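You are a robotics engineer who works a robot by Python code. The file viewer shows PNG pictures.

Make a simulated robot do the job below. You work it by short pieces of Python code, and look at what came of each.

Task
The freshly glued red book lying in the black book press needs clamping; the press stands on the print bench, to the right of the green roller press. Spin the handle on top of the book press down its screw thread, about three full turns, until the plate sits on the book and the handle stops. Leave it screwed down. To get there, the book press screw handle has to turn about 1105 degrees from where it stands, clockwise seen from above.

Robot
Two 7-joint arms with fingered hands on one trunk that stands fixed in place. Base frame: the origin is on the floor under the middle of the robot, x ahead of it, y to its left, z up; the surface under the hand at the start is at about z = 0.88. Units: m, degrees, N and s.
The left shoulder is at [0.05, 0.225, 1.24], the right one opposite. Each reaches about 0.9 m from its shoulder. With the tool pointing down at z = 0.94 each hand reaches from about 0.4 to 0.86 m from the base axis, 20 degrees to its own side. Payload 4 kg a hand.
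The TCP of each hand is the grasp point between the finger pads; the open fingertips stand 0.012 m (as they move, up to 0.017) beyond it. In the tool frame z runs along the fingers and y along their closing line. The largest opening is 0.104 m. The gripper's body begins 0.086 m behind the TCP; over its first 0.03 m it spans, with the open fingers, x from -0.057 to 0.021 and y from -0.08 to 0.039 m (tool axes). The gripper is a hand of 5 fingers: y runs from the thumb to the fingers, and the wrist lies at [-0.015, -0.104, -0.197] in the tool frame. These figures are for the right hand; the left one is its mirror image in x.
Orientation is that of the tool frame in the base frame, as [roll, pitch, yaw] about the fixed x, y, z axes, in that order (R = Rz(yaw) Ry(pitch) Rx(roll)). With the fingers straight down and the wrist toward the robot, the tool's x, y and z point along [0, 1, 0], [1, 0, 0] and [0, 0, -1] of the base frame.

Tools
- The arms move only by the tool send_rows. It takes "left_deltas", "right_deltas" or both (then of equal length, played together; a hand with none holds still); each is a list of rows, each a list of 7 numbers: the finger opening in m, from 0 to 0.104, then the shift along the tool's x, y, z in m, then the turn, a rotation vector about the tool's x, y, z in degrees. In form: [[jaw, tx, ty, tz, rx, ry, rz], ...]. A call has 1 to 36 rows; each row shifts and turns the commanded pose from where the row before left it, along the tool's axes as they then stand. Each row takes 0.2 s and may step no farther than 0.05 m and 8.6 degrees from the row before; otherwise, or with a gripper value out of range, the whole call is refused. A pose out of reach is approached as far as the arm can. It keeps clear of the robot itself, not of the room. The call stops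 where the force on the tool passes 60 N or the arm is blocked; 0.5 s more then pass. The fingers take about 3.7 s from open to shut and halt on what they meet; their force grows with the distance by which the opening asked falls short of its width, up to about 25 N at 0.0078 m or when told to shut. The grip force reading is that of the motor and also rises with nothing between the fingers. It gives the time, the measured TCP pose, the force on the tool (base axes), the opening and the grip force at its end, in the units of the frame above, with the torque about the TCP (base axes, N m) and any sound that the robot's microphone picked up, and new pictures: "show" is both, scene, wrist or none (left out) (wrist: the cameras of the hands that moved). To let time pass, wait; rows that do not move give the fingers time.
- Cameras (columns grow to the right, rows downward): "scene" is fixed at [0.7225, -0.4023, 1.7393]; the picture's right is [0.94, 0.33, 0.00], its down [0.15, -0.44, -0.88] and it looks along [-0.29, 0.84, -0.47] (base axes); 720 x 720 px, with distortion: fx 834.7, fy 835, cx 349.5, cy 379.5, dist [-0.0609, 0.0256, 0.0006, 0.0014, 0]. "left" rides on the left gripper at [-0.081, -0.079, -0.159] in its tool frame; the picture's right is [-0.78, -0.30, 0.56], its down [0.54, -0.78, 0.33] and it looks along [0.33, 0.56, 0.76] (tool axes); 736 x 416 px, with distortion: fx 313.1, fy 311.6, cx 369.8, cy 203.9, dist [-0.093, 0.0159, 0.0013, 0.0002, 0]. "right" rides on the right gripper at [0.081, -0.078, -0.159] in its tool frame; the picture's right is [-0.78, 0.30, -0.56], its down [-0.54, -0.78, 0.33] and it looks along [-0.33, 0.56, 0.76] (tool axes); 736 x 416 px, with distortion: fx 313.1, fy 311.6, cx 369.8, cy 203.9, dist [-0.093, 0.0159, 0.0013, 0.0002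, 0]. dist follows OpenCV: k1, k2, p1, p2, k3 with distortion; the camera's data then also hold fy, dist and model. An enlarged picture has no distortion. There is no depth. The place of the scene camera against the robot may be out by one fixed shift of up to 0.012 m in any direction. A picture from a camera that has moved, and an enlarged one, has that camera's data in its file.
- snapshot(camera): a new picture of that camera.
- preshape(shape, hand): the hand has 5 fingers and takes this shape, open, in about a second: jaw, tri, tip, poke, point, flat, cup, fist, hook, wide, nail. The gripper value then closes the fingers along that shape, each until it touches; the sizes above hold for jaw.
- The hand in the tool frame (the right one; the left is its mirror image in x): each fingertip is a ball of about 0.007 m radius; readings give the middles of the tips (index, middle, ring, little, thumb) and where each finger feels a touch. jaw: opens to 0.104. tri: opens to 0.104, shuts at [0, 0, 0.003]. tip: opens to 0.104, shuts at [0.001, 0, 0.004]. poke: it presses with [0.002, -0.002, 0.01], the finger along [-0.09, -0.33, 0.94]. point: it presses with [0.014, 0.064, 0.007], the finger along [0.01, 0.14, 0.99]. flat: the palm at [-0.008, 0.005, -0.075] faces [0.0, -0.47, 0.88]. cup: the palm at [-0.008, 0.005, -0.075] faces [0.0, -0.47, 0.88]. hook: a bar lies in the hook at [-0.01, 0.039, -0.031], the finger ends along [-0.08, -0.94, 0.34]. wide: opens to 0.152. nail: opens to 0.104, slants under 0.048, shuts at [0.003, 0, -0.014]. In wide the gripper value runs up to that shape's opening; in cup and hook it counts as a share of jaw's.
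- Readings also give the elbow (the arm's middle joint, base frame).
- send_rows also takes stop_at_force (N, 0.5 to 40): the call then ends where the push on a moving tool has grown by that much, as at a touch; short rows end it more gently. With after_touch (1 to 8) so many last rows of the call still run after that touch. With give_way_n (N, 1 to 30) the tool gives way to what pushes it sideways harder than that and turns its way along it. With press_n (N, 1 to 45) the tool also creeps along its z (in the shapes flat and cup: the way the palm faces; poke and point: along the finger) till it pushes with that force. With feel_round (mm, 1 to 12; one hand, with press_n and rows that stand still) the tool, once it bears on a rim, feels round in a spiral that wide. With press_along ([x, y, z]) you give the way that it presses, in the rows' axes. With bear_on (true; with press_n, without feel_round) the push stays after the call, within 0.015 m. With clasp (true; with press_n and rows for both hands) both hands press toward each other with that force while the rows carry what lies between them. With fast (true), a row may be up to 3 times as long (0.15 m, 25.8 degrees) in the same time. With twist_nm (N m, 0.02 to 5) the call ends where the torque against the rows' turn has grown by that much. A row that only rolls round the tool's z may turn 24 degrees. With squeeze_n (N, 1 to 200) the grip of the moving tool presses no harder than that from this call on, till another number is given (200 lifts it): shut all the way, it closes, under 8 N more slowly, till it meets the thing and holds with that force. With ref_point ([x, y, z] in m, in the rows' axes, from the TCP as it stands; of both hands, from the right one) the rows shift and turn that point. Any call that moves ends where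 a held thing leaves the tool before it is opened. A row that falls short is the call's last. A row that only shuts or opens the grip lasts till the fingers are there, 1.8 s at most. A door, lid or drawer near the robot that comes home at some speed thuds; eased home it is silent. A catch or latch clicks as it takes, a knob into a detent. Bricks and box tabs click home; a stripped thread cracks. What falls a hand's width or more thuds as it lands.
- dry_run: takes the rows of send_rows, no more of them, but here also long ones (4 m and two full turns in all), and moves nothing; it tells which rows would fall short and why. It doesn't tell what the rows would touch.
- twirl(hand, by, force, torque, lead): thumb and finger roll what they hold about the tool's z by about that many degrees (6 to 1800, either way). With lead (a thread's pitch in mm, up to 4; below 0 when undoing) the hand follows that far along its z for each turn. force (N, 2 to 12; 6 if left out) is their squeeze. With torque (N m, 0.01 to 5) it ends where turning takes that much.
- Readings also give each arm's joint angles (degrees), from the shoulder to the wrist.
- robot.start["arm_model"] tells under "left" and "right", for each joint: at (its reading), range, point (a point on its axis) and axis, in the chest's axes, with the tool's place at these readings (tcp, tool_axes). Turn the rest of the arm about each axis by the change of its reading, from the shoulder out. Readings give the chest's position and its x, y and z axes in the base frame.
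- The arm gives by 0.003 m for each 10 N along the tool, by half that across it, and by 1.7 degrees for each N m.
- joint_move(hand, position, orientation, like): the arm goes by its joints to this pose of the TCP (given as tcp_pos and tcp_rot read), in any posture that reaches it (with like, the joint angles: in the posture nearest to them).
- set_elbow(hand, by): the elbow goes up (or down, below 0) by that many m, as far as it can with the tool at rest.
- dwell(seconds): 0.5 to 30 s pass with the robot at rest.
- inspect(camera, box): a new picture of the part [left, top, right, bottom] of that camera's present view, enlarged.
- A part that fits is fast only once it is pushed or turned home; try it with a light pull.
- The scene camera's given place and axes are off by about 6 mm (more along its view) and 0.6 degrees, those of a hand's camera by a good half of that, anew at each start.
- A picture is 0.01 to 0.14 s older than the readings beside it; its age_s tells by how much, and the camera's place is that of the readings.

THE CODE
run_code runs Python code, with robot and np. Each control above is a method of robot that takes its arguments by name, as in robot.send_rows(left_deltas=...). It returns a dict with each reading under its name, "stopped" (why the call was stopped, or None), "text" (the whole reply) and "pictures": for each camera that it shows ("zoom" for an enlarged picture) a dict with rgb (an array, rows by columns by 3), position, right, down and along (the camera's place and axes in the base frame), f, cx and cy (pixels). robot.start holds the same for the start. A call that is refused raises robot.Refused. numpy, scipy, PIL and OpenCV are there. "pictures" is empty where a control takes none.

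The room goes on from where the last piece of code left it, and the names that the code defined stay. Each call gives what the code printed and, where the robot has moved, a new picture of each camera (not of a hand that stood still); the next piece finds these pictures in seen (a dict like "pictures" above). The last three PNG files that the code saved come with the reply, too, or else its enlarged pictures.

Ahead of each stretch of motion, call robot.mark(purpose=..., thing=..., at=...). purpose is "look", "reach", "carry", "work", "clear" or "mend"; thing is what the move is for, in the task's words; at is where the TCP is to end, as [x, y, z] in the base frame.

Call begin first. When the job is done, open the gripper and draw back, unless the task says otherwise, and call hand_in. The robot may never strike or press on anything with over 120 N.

Request:
begin()

```text
The code runs in /workdir/runs/start0.
time_s: 0.0
left_tcp_pos: [0.4238, 0.3683, 1.4484]
left_tcp_rot: [-180.0, -0.1, 112.6]
left_force: [-0.4, 0.4, -0.3]
left_ft_torque: [-0.02, -0.03, 0.01]
left_gripper_width: 0.1039
left_grip_force: 0.0
left_shape: jaw
left_fingertips: [[-0.0065, 0.0575, 0.0031], [0.0115, 0.0594, 0.0039], [0.0276, 0.0601, -0.0004], [0.0427, 0.0575, -0.0192], [0.0002, -0.0588, 0.0017]]
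left_joint angles: [-1.2, 131.3, 41.4, 91.9, 110.3, -93.0, 45.9]
left_elbow: [0.0707, 0.478, 1.4789]
right_tcp_pos: [0.3893, -0.0007, 1.4963]
right_tcp_rot: [180.0, 0.1, 112.5]
right_force: [-0.2, -0.6, 1.0]
right_ft_torque: [0.02, 0.0, -0.03]
right_gripper_width: 0.1036
right_grip_force: 0.0
right_shape: jaw
right_fingertips: [[0.0063, 0.0588, 0.0034], [-0.0103, 0.0592, 0.0032], [-0.0283, 0.0593, 0.0001], [-0.0428, 0.0576, -0.0189], [-0.0004, -0.0587, 0.0015]]
right_joint angles: [137.1, 18.0, -68.3, 80.3, 103.7, -104.3, 50.0]
right_elbow: [0.2764, -0.3166, 1.4947]
chest position: [0.0006, -0.0001, 1.2401]
chest axes: [[1.0, 0.0, 0.0], [0.0, 1.0, 0.0], [0.0, 0.0, 1.0]]
at 0 s; pictures: scene, right, left
```

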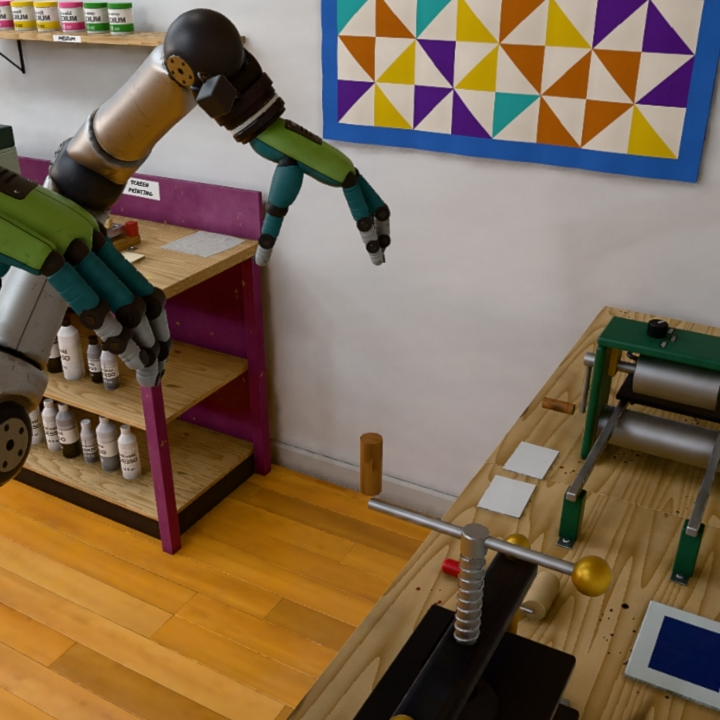

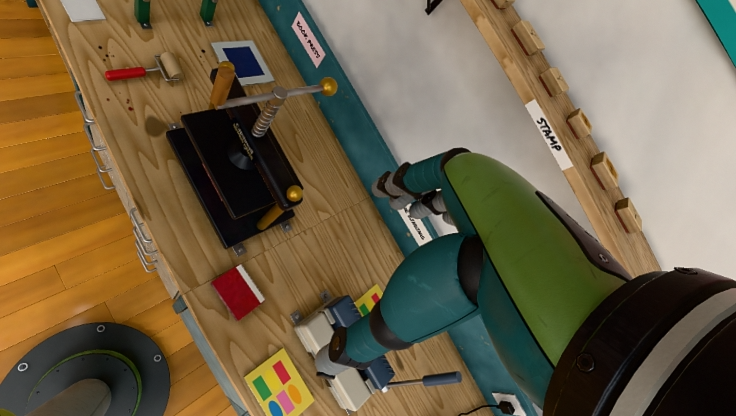

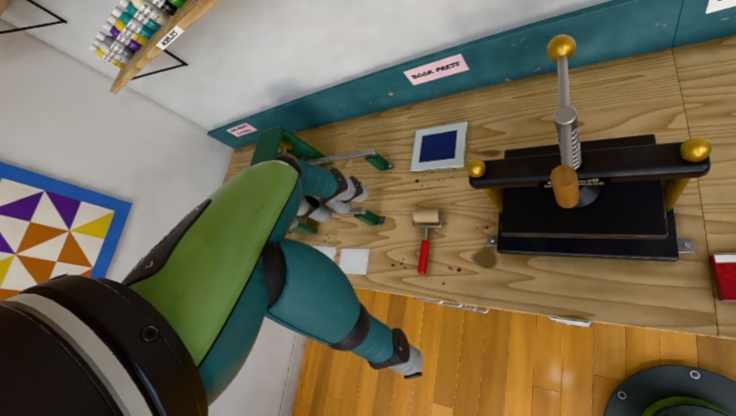

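```python
s=robot.start
print(s.keys())
for k,p in s['pictures'].items():
    print(k,{a:(b if a!='rgb' else b.shape) for a,b in p.items()})
import json
print(json.dumps(s['arm_model'],default=lambda o:o.tolist()))
z=robot.inspect(camera='scene',box=[330,400,650,720])
print(z['text'])
z1=robot.inspect(camera='right',box=[150,40,370,260])
z2=robot.inspect(camera='left',box=[460,20,730,290])
```

```text
dict_keys(['stopped', 'text', 'time_s', 'left_tcp_pos', 'left_tcp_rot', 'left_force', 'left_ft_torque', 'left_gripper_width', 'left_grip_force', 'left_shape', 'left_fingertips', 'left_joint angles', 'left_elbow', 'right_tcp_pos', 'right_tcp_rot', 'right_force', 'right_ft_torque', 'right_gripper_width', 'right_grip_force', 'right_shape', 'right_fingertips', 'right_joint angles', 'right_elbow', 'chest position', 'chest axes', 'pictures', 'arm_model'])
scene {'position': array([ 0.7225, -0.4023,  1.7393]), 'right': array([0.945 , 0.3272, 0.    ]), 'down': array([ 0.153 , -0.4418, -0.884 ]), 'along': array([-0.2892,  0.8353, -0.4675]), 'f': 834.7, 'cx': 349.5, 'cy': 379.5, 'fy': 835.0, 'dist': array([-0.0609,  0.0256,  0.0006,  0.0014,  0.    ]), 'model': 'radial', 'age_s': 0.088, 'rgb': (720, 720, 3)}
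right {'position': array([0.2881, 0.045 , 1.6552]), 'right': array([ 0.572 , -0.6015,  0.5577]), 'down': array([-0.5106, -0.7932, -0.3317]), 'along': array([ 0.642 , -0.0951, -0.7608]), 'f': 313.1, 'cx': 369.8, 'cy': 203.9, 'fy': 311.6, 'dist': array([-0.093 ,  0.0159,  0.0013,  0.0002,  0.    ]), 'model': 'radial', 'age_s': 0.052, 'rgb': (416, 736, 3)}
left {'position': array([0.381 , 0.2644, 1.6066]), 'right': array([ 0.025 , -0.8297, -0.5577]), 'down': array([-0.9228,  0.1953, -0.332 ]), 'along': array([ 0.3843,  0.523 , -0.7608]), 'f': 313.1, 'cx': 369.8, 'cy': 203.9, 'fy': 311.6, 'dist': array([-0.093 ,  0.0159,  0.0013,  0.0002,  0.    ]), 'model': 'radial', 'age_s': 0.029, 'rgb': (416, 736, 3)}
{"left": {"at": [-1.19, 131.27, 41.42, 91.86, 110.32, -92.98, 45.94], "range": [[-66.0, 170.0], [-23.0, 147.0], [-147.0, 147.0], [2.0, 144.0], [-164.0, 164.0], [-115.0, 115.0], [-172.0, 172.0]], "point": [[0.05, 0.155, 0.0], [0.05, 0.225, 0.0], [0.0514, 0.3039, 0.0692], [0.07, 0.4793, 0.2405], [0.1509, 0.4454, 0.3025], [0.3213, 0.3421, 0.4057], [0.3519, 0.3548, 0.3618]], "axis": [[0.0, -1.0, 0.0], [0.9998, 0.0, -0.0207], [-0.0137, -0.7516, -0.6595], [0.6497, 0.4947, -0.5772], [-0.7592, 0.4606, -0.4599], [-0.2616, -0.8629, -0.4324], [-0.5557, -0.2316, 0.7985]], "slides": [false, false, false, false, false, false, false], "tcp": [0.4235, 0.3684, 0.2085], "tool_axes": [[-0.3851, 0.9229, -0.0004], [0.9229, 0.3851, 0.0003], [0.0004, -0.0002, -1.0]]}, "right": {"at": [137.06, 18.01, -68.35, 80.32, 103.69, -104.33, 50.02], "range": [[-66.0, 170.0], [-23.0, 147.0], [-147.0, 147.0], [2.0, 144.0], [-164.0, 164.0], [-115.0, 115.0], [-172.0, 172.0]], "point": [[0.05, -0.155, 0.0], [0.05, -0.225, 0.0], [0.118, -0.2575, 0.0731], [0.2753, -0.3155, 0.2529], [0.2921, -0.2381, 0.3255], [0.3001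, -0.0542, 0.4539], [0.3306, -0.0415, 0.41]], "axis": [[0.0, -1.0, 0.0], [0.732, 0.0, -0.6813], [0.6479, -0.3092, 0.6962], [-0.7581, -0.3509, 0.5497], [0.0357, 0.8193, 0.5723], [0.8121, -0.3575, 0.4612], [0.5555, 0.2315, -0.7986]], "slides": [false, false, false, false, false, false, false], "tcp": [0.3907, -0.0002, 0.2567], "tool_axes": [[-0.3848, 0.923, -0.0001], [0.923, 0.3848, 0.0], [0.0, -0.0001, -1.0]]}}
2.22 times; it has an f, cx and cy of its own
at 0 s; pictures: 002_zoom.png, 003_zoom.png, 004_zoom.png
```

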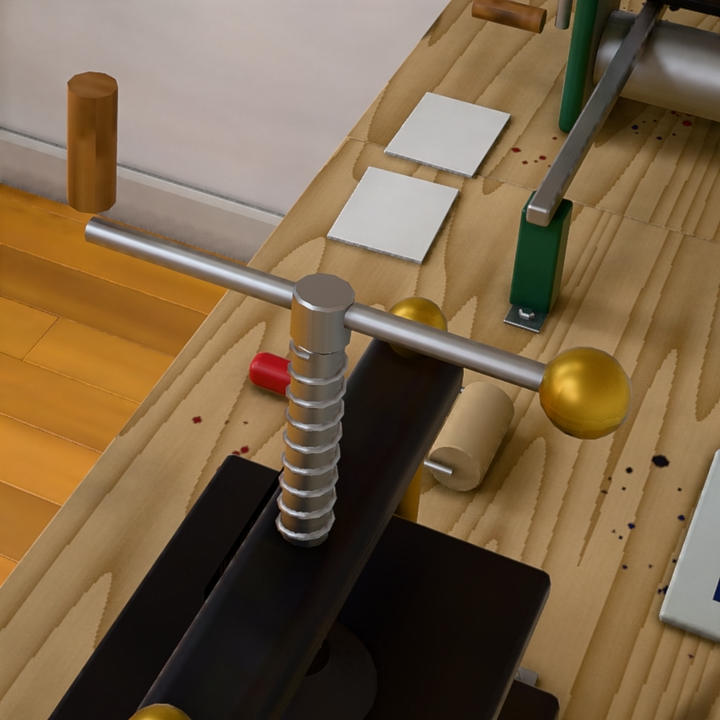

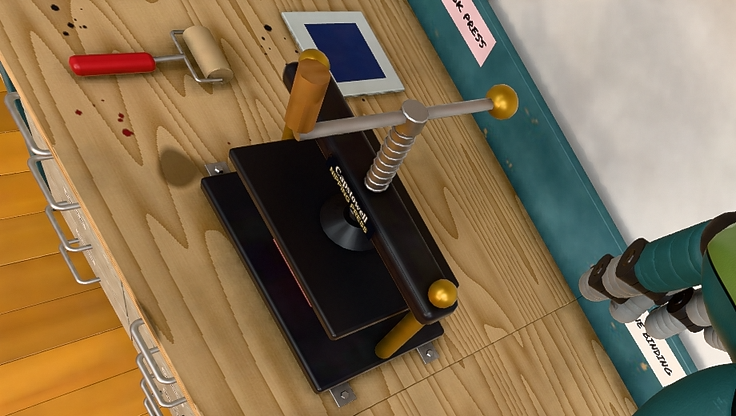

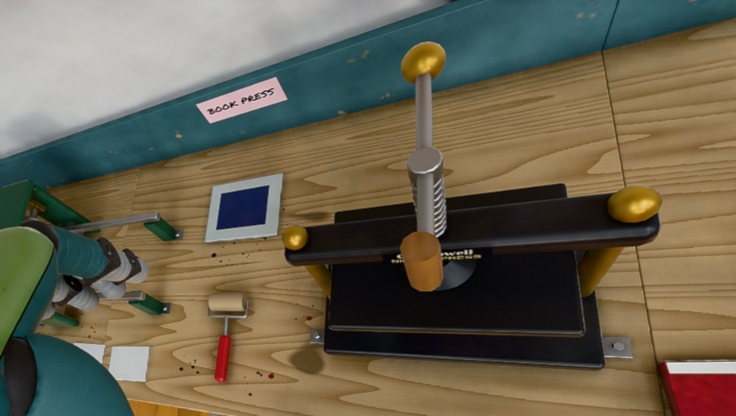

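```python
import cv2
from scipy.spatial.transform import Rotation as Rot
def ray(p,u,v):
    if 'dist' in p and p['dist'] is not None and np.any(p['dist']):
        K=np.array([[p['f'],0,p['cx']],[0,p.get('fy',p['f']),p['cy']],[0,0,1]])
        x,y=cv2.undistortPoints(np.array([[[u,v]]],float),K,np.array(p['dist']))[0,0]
    else:
        x=(u-p['cx'])/p['f'];y=(v-p['cy'])/p.get('fy',p['f'])
    d=x*np.array(p['right'])+y*np.array(p['down'])+np.array(p['along'])
    return np.array(p['position']),d/np.linalg.norm(d)
def tri(obs):
    A=np.zeros((3,3));b=np.zeros(3);rs=[ray(*o) for o in obs]
    for o,d in rs:
        M=np.eye(3)-np.outer(d,d);A+=M;b+=M@o
    X=np.linalg.solve(A,b)
    return X,[round(float(np.linalg.norm(np.cross(X-o,d))),4) for o,d in rs]
def proj(p,X):
    d=np.array(X)-p['position']
    c=np.array([d@p['right'],d@p['down'],d@p['along']])
    K=np.array([[p['f'],0,p['cx']],[0,p.get('fy',p['f']),p['cy']],[0,0,1]])
    return cv2.projectPoints(c[None],np.zeros(3),np.zeros(3),K,np.array(p.get('dist',np.zeros(5)),float))[0][0,0]
Zs,Zr,Zl=[q['pictures']['zoom'] for q in (z,z1,z2)]
for p in (Zs,Zr,Zl): print({a:(b if a!='rgb' else b.shape) for a,b in p.items()})
F={'hubtop':[(323,291),(415,110),(425,160)],'ball':[(585,393),(501,101),(423,62)],'knobtop':[(92,84),(314,73),(420,246)],'knobbot':[(92,201),(300,124),(426,279)],'barend':[(91,230),(299,134),None],
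'ballL':[(417,326),(313,65),(294,238)],'ballR':[None,(442,294),(634,205)]}
for k,v in F.items():
    obs=[(p,*uv) for p,uv in zip((Zs,Zr,Zl),v) if uv]
    X,e=tri(obs);print(k,X.round(4),e)
    if len(obs)==3:
        for i,j in((0,1),(0,2),(1,2)): print('    ',i,j,tri([obs[i],obs[j]])[0].round(4))
a=robot.inspect(camera='scene',box=[315,410,435,530])
b=robot.inspect(camera='right',box=[190,45,310,125])
c=robot.inspect(camera='left',box=[500,100,630,215])
```

```text
{'position': array([ 0.7225, -0.4023,  1.7393]), 'right': array([0.945 , 0.3272, 0.    ]), 'down': array([ 0.153 , -0.4418, -0.884 ]), 'along': array([-0.2892,  0.8353, -0.4675]), 'f': 1850.3, 'cx': 44.3, 'cy': -45.5, 'age_s': 0.088, 'rgb': (720, 720, 3)}
{'position': array([0.2881, 0.045 , 1.6552]), 'right': array([ 0.572 , -0.6015,  0.5577]), 'down': array([-0.5106, -0.7932, -0.3317]), 'along': array([ 0.642 , -0.0951, -0.7608]), 'f': 549.8, 'cx': 575.8, 'cy': 312.3, 'age_s': 0.052, 'rgb': (416, 736, 3)}
{'position': array([0.381 , 0.2644, 1.6066]), 'right': array([ 0.025 , -0.8297, -0.5577]), 'down': array([-0.9228,  0.1953, -0.332 ]), 'along': array([ 0.3843,  0.523 , -0.7608]), 'f': 420.2, 'cx': 150.1, 'cy': 286.0, 'age_s': 0.029, 'rgb': (416, 736, 3)}
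hubtop [0.6272 0.2367 1.2402] [0.0008, 0.003, 0.0036]
     0 1 [0.6286 0.2362 1.2418]
     0 2 [0.6263 0.2371 1.2382]
     1 2 [0.6236 0.2359 1.2445]
ball [0.7391 0.2175 1.2313] [0.0008, 0.0026, 0.0031]
     0 1 [0.7404 0.218  1.2322]
     0 2 [0.7387 0.2173 1.2298]
     1 2 [0.7334 0.2168 1.2365]
knobtop [0.5167 0.2556 1.3104] [0.0004, 0.0027, 0.0027]
     0 1 [0.5177 0.2531 1.3127]
     0 2 [0.5154 0.2571 1.3092]
     1 2 [0.5174 0.2558 1.309 ]
knobbot [0.5173 0.2555 1.2485] [0.0004, 0.0031, 0.0034]
     0 1 [0.5187 0.2531 1.2511]
     0 2 [0.5158 0.257  1.2468]
     1 2 [0.5171 0.2553 1.2486]
barend [0.5195 0.2519 1.237 ] [0.0015, 0.0015]
ballL [0.6545 0.3828 1.114 ] [0.0027, 0.0019, 0.0045]
     0 1 [0.6564 0.3832 1.1152]
     0 2 [0.6539 0.3835 1.1124]
     1 2 [0.6483 0.3787 1.1218]
ballR [0.5984 0.0926 1.1209] [0.003, 0.003]
at 0 s; pictures: 005_zoom.png, 006_zoom.png, 007_zoom.png
```

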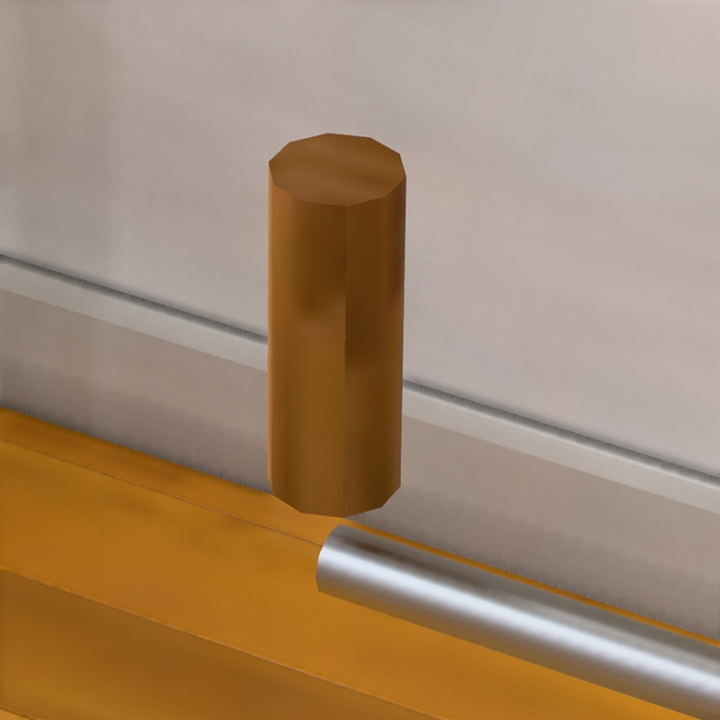

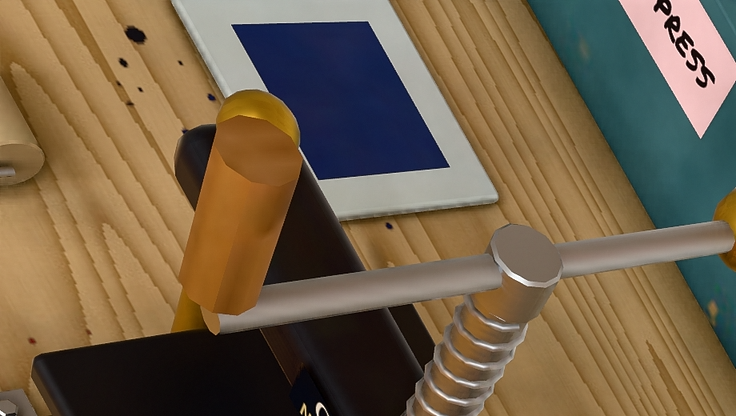

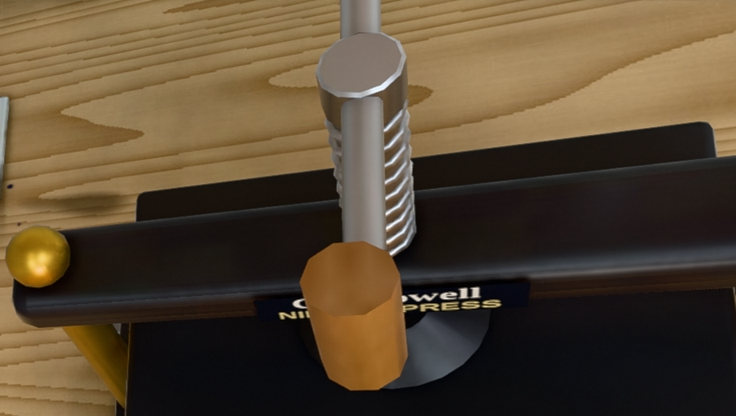

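```python
A,B,C=[q['pictures']['zoom'] for q in (a,b,c)]
print('knobtop',tri([(A,337,169),(B,257,149),(C,350,278)]), tri([(B,257,149),(C,350,278)]))
print('hubtop',tri([(Zs,323,291),(B,525,253),(C,362,63)]), tri([(B,525,253),(C,362,63)]))
print('knob dia',137/A['f']*((np.array([.517,.2555,1.31])-A['position'])@A['along']))
d=robot.inspect(camera='scene',box=[405,515,545,655])
e=robot.inspect(camera='right',box=[160,130,290,260])
f=robot.inspect(camera='left',box=[480,190,700,275])
print(d['pictures']['zoom']['f'])
```

```text
knobtop (array([0.51687012, 0.25593503, 1.31052565]), [0.0002, 0.0028, 0.0028]) (array([0.51632109, 0.25574456, 1.31157634]), [0.0028, 0.0028])
hubtop (array([0.62718024, 0.23671864, 1.24010391]), [0.0007, 0.0027, 0.0032]) (array([0.62372151, 0.23594561, 1.24432453]), [0.0027, 0.0027])
knob dia 0.022195159395261347
4230.7
at 0 s; pictures: 008_zoom.png, 009_zoom.png, 010_zoom.png
```

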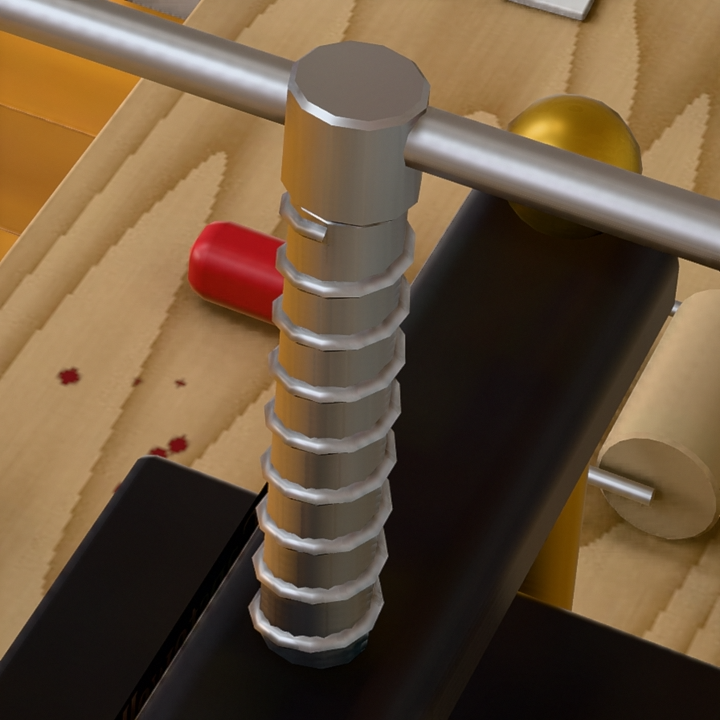

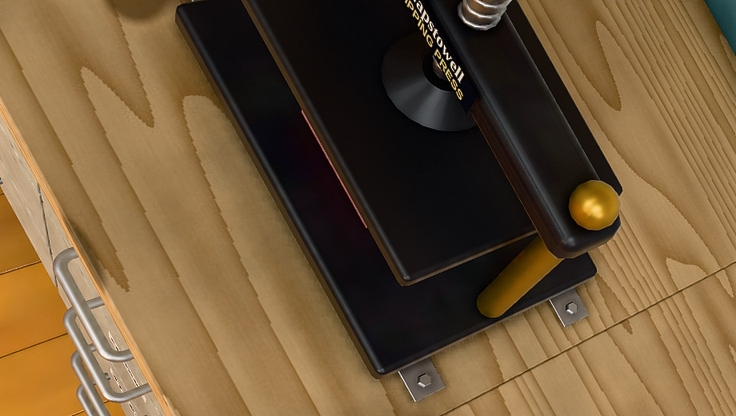

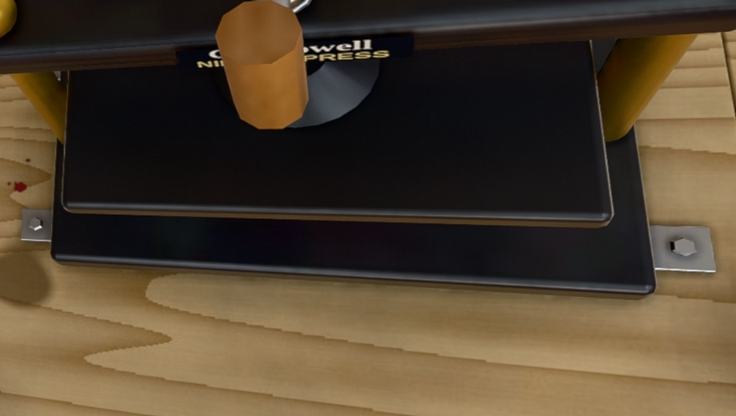

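```python
D,E,Fp=[q['pictures']['zoom'] for q in (d,e,f)]
hub=np.array([.6272,.2367]);knob=np.array([.5169,.2558])
def on_cyl(p,u,v,r):
    o,dd=ray(p,u,v);oo=o[:2]-hub;a_=dd[:2]@dd[:2];b_=2*oo@dd[:2];c_=oo@oo-r*r
    t=(-b_-np.sqrt(b_*b_-4*a_*c_))/2/a_;return o+t*dd
zs=[on_cyl(D,u,v,.0135)[2] for u,v in[(338,290),(335,343),(331,395),(328,446),(324,497),(320,547),(317,596),(313,644)]]
print(np.round(zs,4),np.diff(zs).round(4))
print('plate corner',tri([(E,405,279),(Fp,607,216)]))
print('base corner',tri([(E,380,371),(Fp,651,288)]), tri([(E,180,7),(Fp,56,257)]))
print('bolt',tri([(E,424,380),(Fp,683,246)]))
def Rof(rpy): return Rot.from_euler('xyz',rpy,degrees=True)
def rows_from(p0,R0,poses):
    rows=[];p=np.array(p0,float);R=R0
    for jaw,q,Q in poses:
        rows.append([float(jaw),*map(float,R.inv().apply(np.array(q)-p)),*map(float,(R.inv()*Q).as_rotvec(degrees=True))]);p=np.array(q);R=Q
    return rows
r0=np.linalg.norm(knob-hub);th0=np.degrees(np.arctan2(*(knob-hub)[::-1]));print(r0,th0)
for hand in('left','right'):
  for yaw in (70,90,112.6,135):
    Q=Rof([180,0,yaw])
    poses=[(.06,[*knob,1.34],Q),(.06,[*knob,1.285],Q)]
    for k in range(1,25):
        t=np.radians(th0-45*k);poses.append((.06,[hub[0]+r0*np.cos(t),hub[1]+r0*np.sin(t),1.285-.013*k/8],Q))
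    rr=robot.dry_run(**{hand+'_deltas':rows_from(s[hand+'_tcp_pos'],Rof(s[hand+'_tcp_rot']),poses)})
    print(hand,yaw,rr['text'])
```

```text
[1.2011 1.1881 1.1752 1.1623 1.1492 1.1361 1.1232 1.1103] [-0.013  -0.013  -0.0129 -0.0131 -0.013  -0.013  -0.0129]
plate corner (array([0.51632855, 0.13046402, 1.01549479]), [0.0019, 0.0019])
base corner (array([0.50028299, 0.09833152, 0.90091612]), [0.0018, 0.0018]) (array([0.55157651, 0.40080848, 0.91055394]), [0.0026, 0.0026])
bolt (array([0.52565216, 0.07484733, 0.88270001]), [0.0023, 0.0023])
0.11194150258058891 170.17584995122294
left 70 left hand would fall short: row 6, 7, 14, 15, 22, 23 (row 6: joint 1, 2 at its end (1 is at the shoulder); short by 0.061 m and 0.0 degrees; another posture of the arm reaches the last pose)
left fingertips at the last pose, as now bent (base frame): [[0.569, 0.23, 1.244], [0.576, 0.246, 1.243], [0.583, 0.261, 1.247], [0.585, 0.277, 1.266], [0.461, 0.276, 1.245]]
left 90 left hand would fall short: row 6, 7, 8, 14, 15, 16, 22, 23, 24 (row 6: joint 1, 2 at its end (1 is at the shoulder); short by 0.06 m and 0.0 degrees; another posture of the arm reaches the last pose)
left fingertips at the last pose, as now bent (base frame): [[0.575, 0.25, 1.244], [0.576, 0.267, 1.243], [0.577, 0.284, 1.247], [0.574, 0.299, 1.266], [0.458, 0.256, 1.245]]
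left 112.6 left hand would fall short: row 5, 6, 7, 8, 14, 15, 16, 22, 23, 24 (row 5: joint 1, 2 at its end (1 is at the shoulder); short by 0.004 m and 0.0 degrees; another posture of the arm reaches the last pose)
left fingertips at the last pose, as now bent (base frame): [[0.573, 0.272, 1.244], [0.567, 0.289, 1.243], [0.562, 0.305, 1.247], [0.553, 0.317, 1.266], [0.462, 0.233, 1.245]]
left 135 left hand would fall short: row 5, 6, 7, 8, 9, 13, 14, 15, 16, 17, 21, 22, 23, 24, 25 (row 5: joint 1, 2 at its end (1 is at the shoulder); short by 0.037 m and 0.0 degrees; another posture of the arm reaches the last pose)
left fingertips at the last pose, as now bent (base frame): [[0.562, 0.292, 1.244], [0.551, 0.305, 1.243], [0.54, 0.318, 1.247], [0.527, 0.326, 1.266], [0.475, 0.214, 1.245]]
right 70 right hand would fall short: row 1, 2, 3, 4, 5, 6, 7, 8, 10, 11, 12, 13, 14, 15, 18, 19, 20, 21, 22, 23, 26 (row 1: the arm would meet the robot's body; short by 0.092 m and 12.0 degrees; no clear posture reaches the last pose from here; it does with the tool turned by [14.0, -5.0, 0.0] degrees about the base axes)
right fingertips at the last pose, as now bent (base frame): [[0.574, 0.243, 1.244], [0.569, 0.227, 1.243], [0.563, 0.211, 1.247], [0.557, 0.197, 1.266], [0.462, 0.277, 1.245]]
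right 90 right hand would fall short: row 1, 2, 3, 4, 5, 6, 7, 10, 11, 12, 13, 14, 15, 18, 19, 20, 21, 22, 23, 26 (row 1: the arm would meet the robot's body; short by 0.058 m and 4.0 degrees; no clear posture reaches the last pose from here; it does with the tool turned by [11.0, 11.0, 0.0] degrees about the base axes)
right fingertips at the last pose, as now bent (base frame): [[0.575, 0.263, 1.244], [0.577, 0.246, 1.243], [0.577, 0.229, 1.247], [0.575, 0.214, 1.266], [0.459, 0.257, 1.245]]
right 112.6 right hand would fall short: row 1, 3, 4, 5, 6, 7, 11, 12, 13, 14, 15, 19, 20, 21, 22, 23 (row 1: the arm would meet the robot's body; short by 0.012 m and 0.0 degrees; another posture of the arm reaches the last pose)
right fingertips at the last pose, as now bent (base frame): [[0.569, 0.285, 1.244], [0.576, 0.27, 1.243], [0.583, 0.254, 1.247], [0.587, 0.239, 1.266], [0.463, 0.234, 1.245]]
right 135 right hand would fall short: row 3, 4, 5, 6, 7, 11, 12, 13, 14, 15, 19, 20, 21, 22, 23 (row 3: the arm would meet the robot's body; short by 0.054 m and 0.0 degrees; another posture of the arm reaches the last pose)
right fingertips at the last pose, as now bent (base frame): [[0.554, 0.302, 1.244], [0.567, 0.291, 1.243], [0.579, 0.279, 1.247], [0.588, 0.267, 1.266], [0.476, 0.215, 1.245]]
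at 0 s; pictures: scene
```

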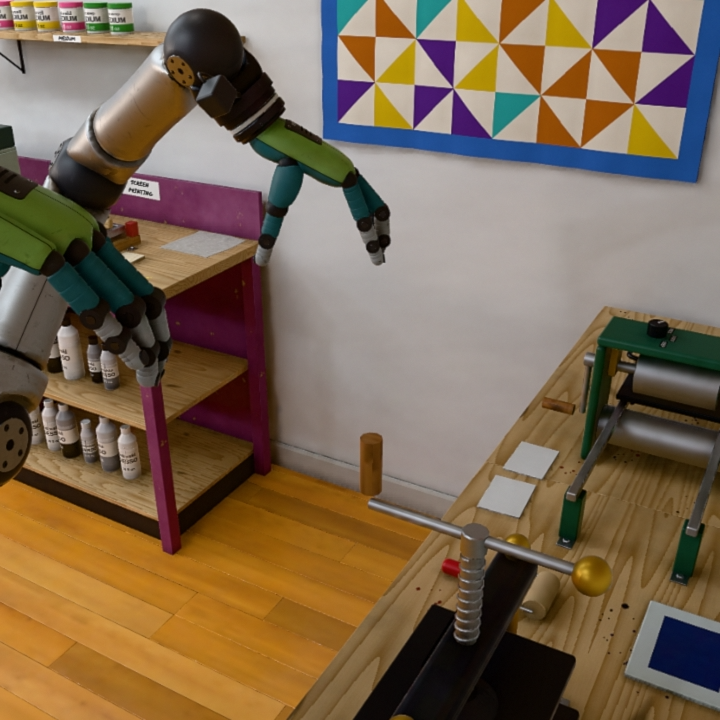

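```python
from scipy.optimize import least_squares
AM=s['arm_model'];chest=np.array(s['chest position'])
def fk(hand,q,pts=False):
    m=AM[hand];R=np.eye(3);t=np.zeros(3);P=[];Ax=[]
    for i in range(7):
        ax=np.array(m['axis'][i]);ax=ax/np.linalg.norm(ax);p=np.array(m['point'][i])
        P.append(R@p+t+chest);Ax.append(R@ax)
        Ri=cv2.Rodrigues(ax*np.radians(q[i]-m['at'][i]))[0]
        t=t+R@(p-Ri@p);R=R@Ri
    tcp=R@np.array(m['tcp'])+t+chest;T=R@np.array(m['tool_axes']).T
    return (tcp,T,np.array(P),np.array(Ax)) if pts else (tcp,T)
lim=np.array(AM['left']['range'])
def ik(hand,p,Q,q0,w=1e-4,marg=15):
    Qm=Q.as_matrix()
    def res(q):
        t,T=fk(hand,q)
        pen=np.maximum(0,lim[:,0]+marg-q)+np.maximum(0,q-lim[:,1]+marg)
        return np.r_[(t-p)*10,cv2.Rodrigues(T@Qm.T)[0].ravel()*2,w*(q-q0),pen*1e-3]
    r=least_squares(res,np.clip(q0,lim[:,0]+.1,lim[:,1]-.1),bounds=(lim[:,0],lim[:,1]),diff_step=None,x_scale=50,max_nfev=60)
    t,T=fk(hand,r.x)
    return r.x,np.linalg.norm(t-p),np.degrees(np.linalg.norm(Rot.from_matrix(T@Qm.T).as_rotvec()))
np.set_printoptions(suppress=True,linewidth=160)
def circ(a,z=1.285): 
    t=np.radians(th0-a);return np.array([hub[0]+r0*np.cos(t),hub[1]+r0*np.sin(t),z])
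qL=np.array(s['left_joint angles'])
print(fk('left',qL,True)[2].round(3))
for name,q0 in(('cur',qL),('alt',np.array([130,45,-90,70,100,-90,45.]))):
  for yaw in (30,50,70,90,112):
    q=q0.copy();print(name,yaw)
    for a_ in (0,90,135,180,225,270):
        q,e1,e2=ik('left',circ(a_),Rof([180,0,yaw]),q)
        print('   ',a_,q.round(0),round(e1,4),round(e2,1),fk('left',q,True)[2][3].round(2))
```

```text
[[0.051 0.155 1.24 ]
 [0.051 0.225 1.24 ]
 [0.052 0.304 1.309]
 [0.071 0.479 1.481]
 [0.152 0.445 1.543]
 [0.322 0.342 1.646]
 [0.353 0.354 1.602]]
cur 30
    0 [-40. 125.  61.  90. 135. -71. -30.] 0.0 0.0 [0.2 0.5 1.4]
    90 [-55. 141.  60.  44. 144. -84. -57.] 0.0 0.0 [0.29 0.43 1.39]
    135 [-66. 147.  81.  37. 128. -81. -53.] 0.0175 5.6 [0.33 0.4  1.36]
    180 [-66. 147.  82.  49. 127. -70. -43.] 0.0296 9.4 [0.33 0.4  1.36]
    225 [-66. 147.  86.  61. 122. -68. -30.] 0.0214 6.7 [0.33 0.4  1.36]
    270 [-55. 146.  73.  73. 131. -67. -24.] 0.0 0.0 [0.3  0.4  1.41]
cur 50
    0 [-32. 124.  54.  98. 124. -64.  -6.] 0.0 0.0 [0.17 0.51 1.41]
    90 [-52. 135.  63.  59. 130. -72. -31.] 0.0 0.0 [0.26 0.46 1.39]
    135 [-66. 147.  84.  40. 117. -77. -31.] 0.0047 1.5 [0.33 0.4  1.36]
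    180 [-66. 147.  84.  53. 114. -67. -19.] 0.0191 6.0 [0.33 0.4  1.36]
    225 [-66. 147.  88.  66. 107. -67.  -5.] 0.0137 4.3 [0.33 0.4  1.36]
    270 [-54. 144.  75.  81. 115. -64.   4.] 0.0 0.0 [0.29 0.41 1.41]
cur 70
    0 [-25. 127.  47. 104. 114. -61.  21.] 0.0 0.0 [0.16 0.49 1.44]
    90 [-47. 133.  59.  69. 117. -65.  -4.] 0.0 0.0 [0.24 0.47 1.4 ]
    135 [-57. 147.  64.  48. 120. -67.  -8.] 0.0 0.0 [0.31 0.4  1.4 ]
    180 [-66. 147.  86.  58.  98. -67.   7.] 0.0143 4.4 [0.33 0.4  1.36]
    225 [-66. 147.  89.  71.  92. -69.  21.] 0.0126 3.9 [0.33 0.4  1.36]
    270 [-54. 145.  77.  86. 100. -69.  32.] 0.0 0.0 [0.29 0.41 1.41]
cur 90
    0 [-22. 132.  44. 107. 105. -64.  47.] 0.0 0.0 [0.15 0.48 1.46]
    90 [-45. 133.  59.  75. 103. -67.  24.] 0.0 0.0 [0.24 0.47 1.41]
    135 [-56. 146.  66.  56. 103. -68.  20.] 0.0 0.0 [0.31 0.4  1.4 ]
    180 [-66. 147.  87.  64.  84. -71.  32.] 0.0163 5.1 [0.33 0.4  1.36]
    225 [-66. 147.  90.  76.  80. -75.  45.] 0.0183 5.8 [0.33 0.4  1.36]
    270 [-61. 147.  88.  87.  84. -83.  55.] 0.0005 0.2 [0.32 0.4  1.39]
cur 112
    0 [-30. 133.  56. 107.  94. -81.  73.] 0.0 0.0 [0.19 0.47 1.45]
    90 [-51. 135.  69.  77.  86. -80.  50.] 0.0 0.0 [0.26 0.46 1.4 ]
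    135 [-66. 147.  88.  58.  74. -84.  45.] 0.0016 0.5 [0.33 0.4  1.36]
    180 [-66. 147.  87.  69.  73. -78.  57.] 0.0258 8.1 [0.33 0.4  1.36]
    225 [-66. 147.  90.  81.  73. -83.  68.] 0.0308 9.8 [0.33 0.4  1.36]
    270 [-62. 147.  90.  91.  77. -93.  77.] 0.0152 4.9 [0.32 0.4  1.38]
alt 30
    0 [113.  58. -80.  90. 117. -84. -20.] 0.0 0.0 [0.24 0.51 1.32]
    90 [110.  41. -82.  44. 116. -93. -49.] 0.0 0.0 [0.31 0.44 1.34]
    135 [111.  18. -86.   7. 117. -94. -63.] 0.0068 2.1 [0.37 0.31 1.36]
    180 [110.  11. -85.   7. 116. -90. -58.] 0.0073 2.3 [0.38 0.27 1.36]
    225 [110.  22. -86.  42. 116. -82. -35.] 0.0 0.0 [0.36 0.34 1.36]
    270 [113.  35. -87.  73. 116. -76. -18.] 0.0 0.0 [0.32 0.41 1.36]
alt 50
    0 [118.  60. -85.  98. 108. -79.   2.] 0.0 0.0 [0.22 0.52 1.33]
    90 [113.  48. -86.  59. 109. -82. -25.] 0.0 0.0 [0.28 0.47 1.34]
    135 [111.  30. -86.  33. 109. -82. -33.] 0.0 0.0 [0.34 0.38 1.35]
    180 [111.  21. -87.  31. 108. -79. -28.] 0.0 0.0 [0.36 0.33 1.36]
    225 [111.  27. -86.  56. 104. -75.  -8.] 0.0 0.0 [0.35 0.37 1.36]
    270 [116.  37. -90.  81. 105. -72.   7.] 0.0 0.0 [0.31 0.42 1.37]
alt 70
    0 [125.  60. -92. 104.  98. -79.  26.] 0.0 0.0 [0.21 0.52 1.35]
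    90 [118.  50. -93.  69. 100. -76.   0.] 0.0 0.0 [0.26 0.48 1.35]
    135 [114.  35. -92.  48. 101. -75.  -5.] 0.0 0.0 [0.32 0.41 1.36]
    180 [114.  26. -95.  45. 101. -72.   1.] 0.0 0.0 [0.35 0.36 1.37]
    225 [114.  28. -91.  63.  94. -74.  18.] 0.0 0.0 [0.34 0.37 1.37]
    270 [118.  36. -91.  86.  92. -76.  32.] 0.0 0.0 [0.31 0.41 1.38]
alt 90
    0 [126.  57. -93. 107.  89. -87.  50.] 0.0 0.0 [0.22 0.51 1.36]
    90 [119.  50. -95.  75.  88. -78.  25.] 0.0 0.0 [0.26 0.48 1.36]
    135 [115.  35. -94.  56.  88. -76.  21.] 0.0 0.0 [0.32 0.41 1.36]
    180 [115.  25. -97.  51.  89. -74.  27.] 0.0 0.0 [0.35 0.36 1.38]
    225 [117.  26. -95.  66.  85. -78.  41.] 0.0 0.0 [0.34 0.36 1.38]
    270 [118.  33. -90.  87.  83. -85.  55.] 0.0 0.0 [0.32 0.4  1.38]
alt 112
    0 [129.  52. -96. 107.  84. -97.  73.] 0.0 0.0 [0.23 0.49 1.38]
    90 [121.  47. -98.  77.  79. -85.  50.] 0.0 0.0 [0.27 0.47 1.37]
    135 [116.  32. -96.  57.  78. -82.  45.] 0.0 0.0 [0.33 0.39 1.37]
    180 [116.  21. -98.  50.  79. -83.  49.] 0.0 0.0 [0.35 0.33 1.38]
    225 [115.  21. -92.  63.  75. -90.  62.] 0.0 0.0 [0.35 0.33 1.38]
    270 [117.  27. -89.  85.  76. -98.  75.] 0.0 0.0 [0.34 0.37 1.39]
at 0 s; pictures: none, as the robot has not moved
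```

```python
for yaw in (80,90):
  for q0 in ([125,58,-92,105,94,-83,38.],[100,65,-70,105,90,-95,40.]):
    qg,e1,e2=ik('left',np.array([*knob,1.36]),Rof([180,0,yaw]),np.array(q0))
    print(yaw,qg.round(1),e1,e2)
    for t in np.linspace(0,1,9):
        p,T,P,_=fk('left',qL+(qg-qL)*t,True)
        print('   ',p.round(3),Rot.from_matrix(T).as_euler('xyz',degrees=True).round(0),P[3].round(2))
```

```text
80 [129.4  53.3 -87.9  95.2  96.5 -90.2  34.1] 1.2560045599042554e-07 0.0005709720735262221
    [0.424 0.368 1.448] [-180.   -0.  113.] [0.07 0.48 1.48]
    [0.387 0.463 1.433] [-180.    9.  120.] [0.02 0.52 1.43]
    [0.369 0.519 1.388] [-176.   18.  123.] [-0.    0.55  1.36]
    [0.382 0.532 1.336] [-173.   25.  122.] [0.01 0.57 1.3 ]
    [0.419 0.505 1.3  ] [-171.   30.  116.] [0.05 0.57 1.26]
    [0.462 0.447 1.289] [-172.   30.  105.] [0.11 0.57 1.25]
    [0.496 0.375 1.301] [-175.   25.   94.] [0.17 0.55 1.27]
    [0.514 0.306 1.327] [-178.   15.   85.] [0.21 0.53 1.31]
    [0.517 0.256 1.36 ] [180.   0.  80.] [0.22 0.49 1.38]
80 [ 114.4   51.3  -66.9   95.2   88.  -100.1   34.5] 4.0767089230257844e-07 0.0005695842498340014
    [0.424 0.368 1.448] [-180.   -0.  113.] [0.07 0.48 1.48]
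    [0.388 0.46  1.434] [-180.    8.  120.] [0.02 0.52 1.43]
    [0.369 0.516 1.392] [-177.   16.  123.] [0.01 0.55 1.37]
    [0.378 0.534 1.342] [-173.   22.  122.] [0.02 0.57 1.3 ]
    [0.409 0.515 1.304] [-171.   26.  117.] [0.06 0.57 1.26]
    [0.451 0.466 1.289] [-171.   26.  108.] [0.11 0.57 1.24]
    [0.488 0.398 1.298] [-174.   22.   97.] [0.18 0.55 1.25]
    [0.511 0.324 1.324] [-177.   13.   87.] [0.23 0.52 1.28]
    [0.517 0.256 1.36 ] [180.   0.  80.] [0.26 0.49 1.34]
90 [131.   51.9 -89.7  96.4  92.9 -93.2  44.6] 1.4057360511122635e-07 0.0005684442036403292
    [0.424 0.368 1.448] [-180.   -0.  113.] [0.07 0.48 1.48]
    [0.386 0.465 1.431] [-179.    9.  122.] [0.02 0.52 1.43]
    [0.369 0.522 1.384] [-175.   19.  126.] [-0.    0.55  1.36]
    [0.383 0.533 1.331] [-170.   26.  126.] [0.01 0.57 1.3 ]
    [0.421 0.503 1.294] [-168.   30.  121.] [0.06 0.58 1.26]
    [0.465 0.443 1.284] [-168.   30.  112.] [0.12 0.57 1.25]
    [0.498 0.37  1.298] [-171.   25.  102.] [0.17 0.55 1.27]
    [0.515 0.303 1.325] [-175.   14.   93.] [0.21 0.52 1.32]
    [0.517 0.256 1.36 ] [180.   0.  90.] [0.23 0.49 1.39]
90 [ 120.2   51.   -74.7   96.4   86.8 -100.3   44.6] 1.6517437624994847e-06 0.0005728060810932588
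    [0.424 0.368 1.448] [-180.   -0.  113.] [0.07 0.48 1.48]
    [0.387 0.462 1.432] [-179.    9.  122.] [0.02 0.52 1.43]
    [0.368 0.52  1.388] [-176.   17.  126.] [0.   0.55 1.36]
    [0.379 0.535 1.336] [-171.   23.  126.] [0.02 0.57 1.3 ]
    [0.413 0.512 1.297] [-168.   27.  122.] [0.06 0.57 1.26]
    [0.456 0.459 1.284] [-168.   27.  114.] [0.12 0.57 1.24]
    [0.492 0.389 1.295] [-171.   23.  104.] [0.18 0.55 1.25]
    [0.512 0.317 1.323] [-175.   14.   95.] [0.23 0.52 1.3 ]
    [0.517 0.256 1.36 ] [180.   0.  90.] [0.25 0.48 1.36]
at 0 s; pictures: none, as the robot has not moved
```

```python
YAW=80
pre=np.array([*knob,1.385])
qg,e1,e2=ik('left',pre,Rof([180,0,YAW]),np.array([127,56,-90,100,95,-87,35.]))
print(qg.round(1),e1,e2)
robot.mark(purpose='reach',thing='book press screw handle',at=[float(knob[0]),float(knob[1]),1.283])
r=robot.joint_move(hand='left',position=pre.tolist(),orientation=[180,0,YAW],like=qg.tolist())
print(r['text'])
```

```text
[128.6  51.  -83.6  91.1  96.  -94.   32.7] 9.491460646907418e-07 0.0005728206417852304
Traceback (most recent call last):
  File "code7", line 6, in <module>
    r=robot.joint_move(hand='left',position=pre.tolist(),orientation=[180,0,YAW],like=qg.tolist())
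Refused: it found no way there; nothing moved
at 0 s; pictures: scene
```

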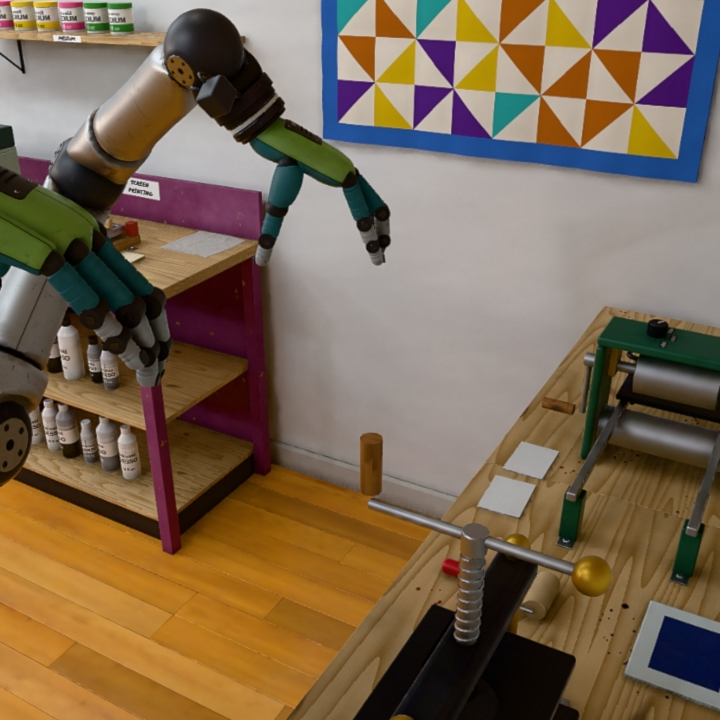

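```python
p0=np.array(s['left_tcp_pos']);R0=Rof(s['left_tcp_rot'])
for tgt in ([.517,.32,1.285],[.52,.32,1.30],[.517,.256,1.335]):
  for yaw in (70,80,90):
    qg,e1,e2=ik('left',np.array(tgt),Rof([180,0,yaw]),np.array([120,60,-85,105,94,-83,38.]))
    P=np.array([fk('left',qL+(qg-qL)*t)[0] for t in np.linspace(0,1,41)])
    dd=np.array(tgt)-p0;tt=np.clip((P-p0)@dd/(dd@dd),0,1)
    print(tgt,yaw,qg.round(0),'sink',round(tgt[2]-P[:,2].min(),3),'off',np.linalg.norm(P-p0-tt[:,None]*dd,axis=1).max().round(3))
def test(Q):
    poses=[(.06,[*knob,1.34],Q),(.06,[*knob,1.285],Q)]
    for k in range(1,17): poses.append((.06,circ(22.5*k,1.285-.02*k/16),Q))
    for k in range(1,17): poses.append((.06,circ(22.5*k,1.245-.02*k/16),Q))
    return robot.dry_run(left_deltas=rows_from(p0,R0,poses))['text'].split('\n')[0][:170]
for yaw in (30,50,70,90):
  for tx,ty in ((0,15),(0,30),(-10,0),(-10,15),(-20,0)):
    Q=Rof([180,0,yaw])*Rot.from_euler('XY',[tx,ty],degrees=True)
    print(yaw,tx,ty,Q.apply([.015,-.104,-.197]).round(2),test(Q))
```

```text
[0.517, 0.32, 1.285] 70 [119.  66. -85. 100.  97. -83.  17.] sink 0.026 off 0.21
[0.517, 0.32, 1.285] 80 [121.  66. -87. 102.  92. -85.  29.] sink 0.029 off 0.212
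[0.517, 0.32, 1.285] 90 [124.  64. -90. 104.  88. -88.  40.] sink 0.033 off 0.215
[0.52, 0.32, 1.3] 70 [120.  65. -85.  98.  98. -85.  16.] sink 0.034 off 0.212
[0.52, 0.32, 1.3] 80 [123.  64. -87. 100.  93. -86.  28.] sink 0.037 off 0.215
[0.52, 0.32, 1.3] 90 [126.  63. -91. 102.  89. -88.  39.] sink 0.041 off 0.218
[0.517, 0.256, 1.335] 70 [121.  56. -81.  97.  98. -88.  25.] sink 0.052 off 0.204
[0.517, 0.256, 1.335] 80 [125.  55. -85.  99.  94. -90.  36.] sink 0.056 off 0.207
[0.517, 0.256, 1.335] 90 [122.  54. -81. 100.  88. -96.  46.] sink 0.061 off 0.211
30 0 15 [-0.08  0.07  0.19] left hand would fall short: row 9, 10, 11, 12, 25, 26, 27, 28 (row 9: joint 1, 2 at its end (1 is at the shoulder); short by 0.033 m and 0.0 degrees; another posture of t
30 0 30 [-0.13  0.05  0.18] every row is in reach
30 -10 0 [-0.06  0.13  0.18] left hand would fall short: row 8, 9, 10, 11, 12, 24, 25, 26, 27, 28 (row 8: joint 1, 2 at its end (1 is at the shoulder); short by 0.027 m and 0.0 degrees; another postu
30 -10 15 [-0.1   0.1   0.17] every row is in reach
30 -20 0 [-0.07  0.15  0.15] left hand would fall short: row 9, 10, 11, 25, 26 (row 9: joint 1, 2 at its end (1 is at the shoulder); short by 0.033 m and 0.0 degrees; another posture of the arm reach
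50 0 15 [-0.1   0.04  0.19] left hand would fall short: row 9, 10, 11, 12, 13, 26, 27, 28 (row 9: joint 1, 2 at its end (1 is at the shoulder); short by 0.012 m and 0.0 degrees; another posture of t
50 0 30 [-0.13  0.    0.18] left hand would fall short: row 10, 11, 12, 13, 27, 28 (row 10: joint 1, 2 at its end (1 is at the shoulder); short by 0.019 m and 0.0 degrees; another posture of the arm
50 -10 0 [-0.1   0.1   0.18] left hand would fall short: row 10, 11 (row 10: joint 1, 2 at its end (1 is at the shoulder); short by 0.022 m and 0.0 degrees; another posture of the arm reaches the las
50 -10 15 [-0.13  0.06  0.17] every row is in reach
50 -20 0 [-0.12  0.12  0.15] every row is in reach
70 0 15 [-0.11  0.    0.19] left hand would fall short: row 9, 10, 11, 12, 13, 14, 25, 26, 27, 28, 29 (row 9: joint 1, 2 at its end (1 is at the shoulder); short by 0.02 m and 0.0 degrees; another p
70 0 30 [-0.13 -0.04  0.18] left hand would fall short: row 9, 10, 11, 12, 13, 14, 25, 26, 27, 28, 29, 30 (row 9: joint 1, 2 at its end (1 is at the shoulder); short by 0.023 m and 0.0 degrees; anot
70 -10 0 [-0.12  0.06  0.18] every row is in reach
70 -10 15 [-0.14  0.01  0.17] left hand would fall short: row 11, 12 (row 11: joint 1, 2 at its end (1 is at the shoulder); short by 0.034 m and 0.0 degrees; another posture of the arm reaches the las
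70 -20 0 [-0.15  0.07  0.15] every row is in reach
90 0 15 [-0.1  -0.04  0.19] left hand would fall short: row 8, 9, 10, 11, 12, 13, 14, 15, 25, 26, 27, 28, 29, 30 (row 8: joint 1, 2 at its end (1 is at the shoulder); short by 0.005 m and 0.0 degree
90 0 30 [-0.1  -0.09  0.18] left hand would fall short: row 8, 9, 10, 11, 12, 13, 14, 15, 16, 24, 25, 26, 27, 28, 29, 30, 31 (row 8: joint 1, 2 at its end (1 is at the shoulder); short by 0.023 m an
90 -10 0 [-0.14  0.02  0.18] left hand would fall short: row 11, 12 (row 11: joint 1, 2 at its end (1 is at the shoulder); short by 0.034 m and 0.0 degrees; another posture of the arm reaches the las
90 -10 15 [-0.14 -0.04  0.17] left hand would fall short: row 9, 10, 11, 12, 13, 14, 26, 27, 28, 29, 30 (row 9: joint 1, 2 at its end (1 is at the shoulder); short by 0.004 m and 0.0 degrees; another 
90 -20 0 [-0.17  0.02  0.15] every row is in reach
at 0 s; pictures: scene
```

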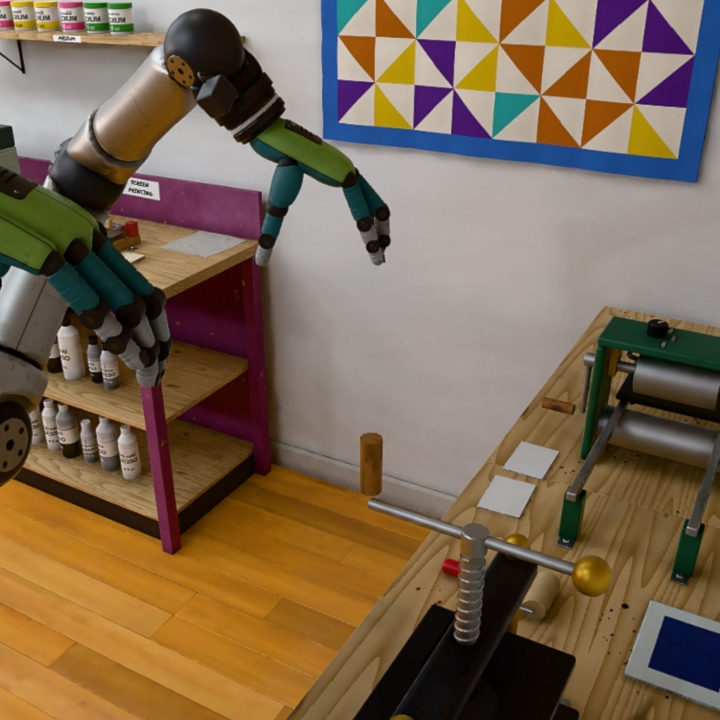

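```python
def circ(a,z=1.285,r=None):
    r=r0 if r is None else r
    t=np.radians(th0-a);return np.array([hub[0]+r*np.cos(t),hub[1]+r*np.sin(t),z])
def test(Q,dr):
    poses=[(.06,[*knob,1.34],Q),(.06,[*knob,1.285],Q)]
    for k in range(1,17): poses.append((.06,circ(22.5*k,1.29-.02*k/16,r0+dr),Q))
    for k in range(1,17): poses.append((.06,circ(22.5*k,1.245-.02*k/16,r0+dr),Q))
    return robot.dry_run(left_deltas=rows_from(p0,R0,poses))['text'].split('\n')[0]
for yaw in (55,65,75):
  for tx,ty in ((-12,0),(-15,0),(-18,0),(-15,6)):
    Q=Rof([180,0,yaw])*Rot.from_euler('XY',[tx,ty],degrees=True)
    out=[test(Q,dr) for dr in (0,.01,.02,.03)]
    print(yaw,tx,ty,[o.startswith('every') for o in out],[o[26:130] for o in out if not o.startswith('every')][:1])
```

```text
55 -12 0 [True, False, False, False] [': row 10, 11 (row 10: joint 1, 2 at its end (1 is at the shoulder); short by 0.013 m and 0.0 degrees; an']
55 -15 0 [True, True, False, False] [': row 10 (row 10: joint 1, 2 at its end (1 is at the shoulder); short by 0.009 m and 0.0 degrees; anothe']
55 -18 0 [True, True, True, False] [': row 10 (row 10: joint 1, 2 at its end (1 is at the shoulder); short by 0.01 m and 0.0 degrees; another']
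55 -15 6 [True, True, True, False] [': row 10, 11, 12 (row 10: joint 1, 2 at its end (1 is at the shoulder); short by 0.019 m and 0.0 degrees']
65 -12 0 [True, True, False, False] [': row 10, 11, 12 (row 10: joint 1, 2 at its end (1 is at the shoulder); short by 0.016 m and 0.0 degrees']
65 -15 0 [True, True, True, False] [': row 10, 11, 12 (row 10: joint 1, 2 at its end (1 is at the shoulder); short by 0.01 m and 0.0 degrees;']
65 -18 0 [True, True, True, True] []
65 -15 6 [True, True, True, False] [': row 10, 11, 12 (row 10: joint 1, 2 at its end (1 is at the shoulder); short by 0.008 m and 0.0 degrees']
75 -12 0 [True, True, False, False] [': row 10, 11, 12 (row 10: joint 1, 2 at its end (1 is at the shoulder); short by 0.009 m and 0.0 degrees']
75 -15 0 [True, True, True, False] [': row 10, 11, 12, 27 (row 10: joint 1, 2 at its end (1 is at the shoulder); short by 0.008 m and 0.0 deg']
75 -18 0 [True, True, True, True] []
75 -15 6 [True, True, False, False] [': row 11, 12 (row 11: joint 1, 2 at its end (1 is at the shoulder); short by 0.027 m and 0.0 degrees; an']
at 0 s; pictures: scene
```

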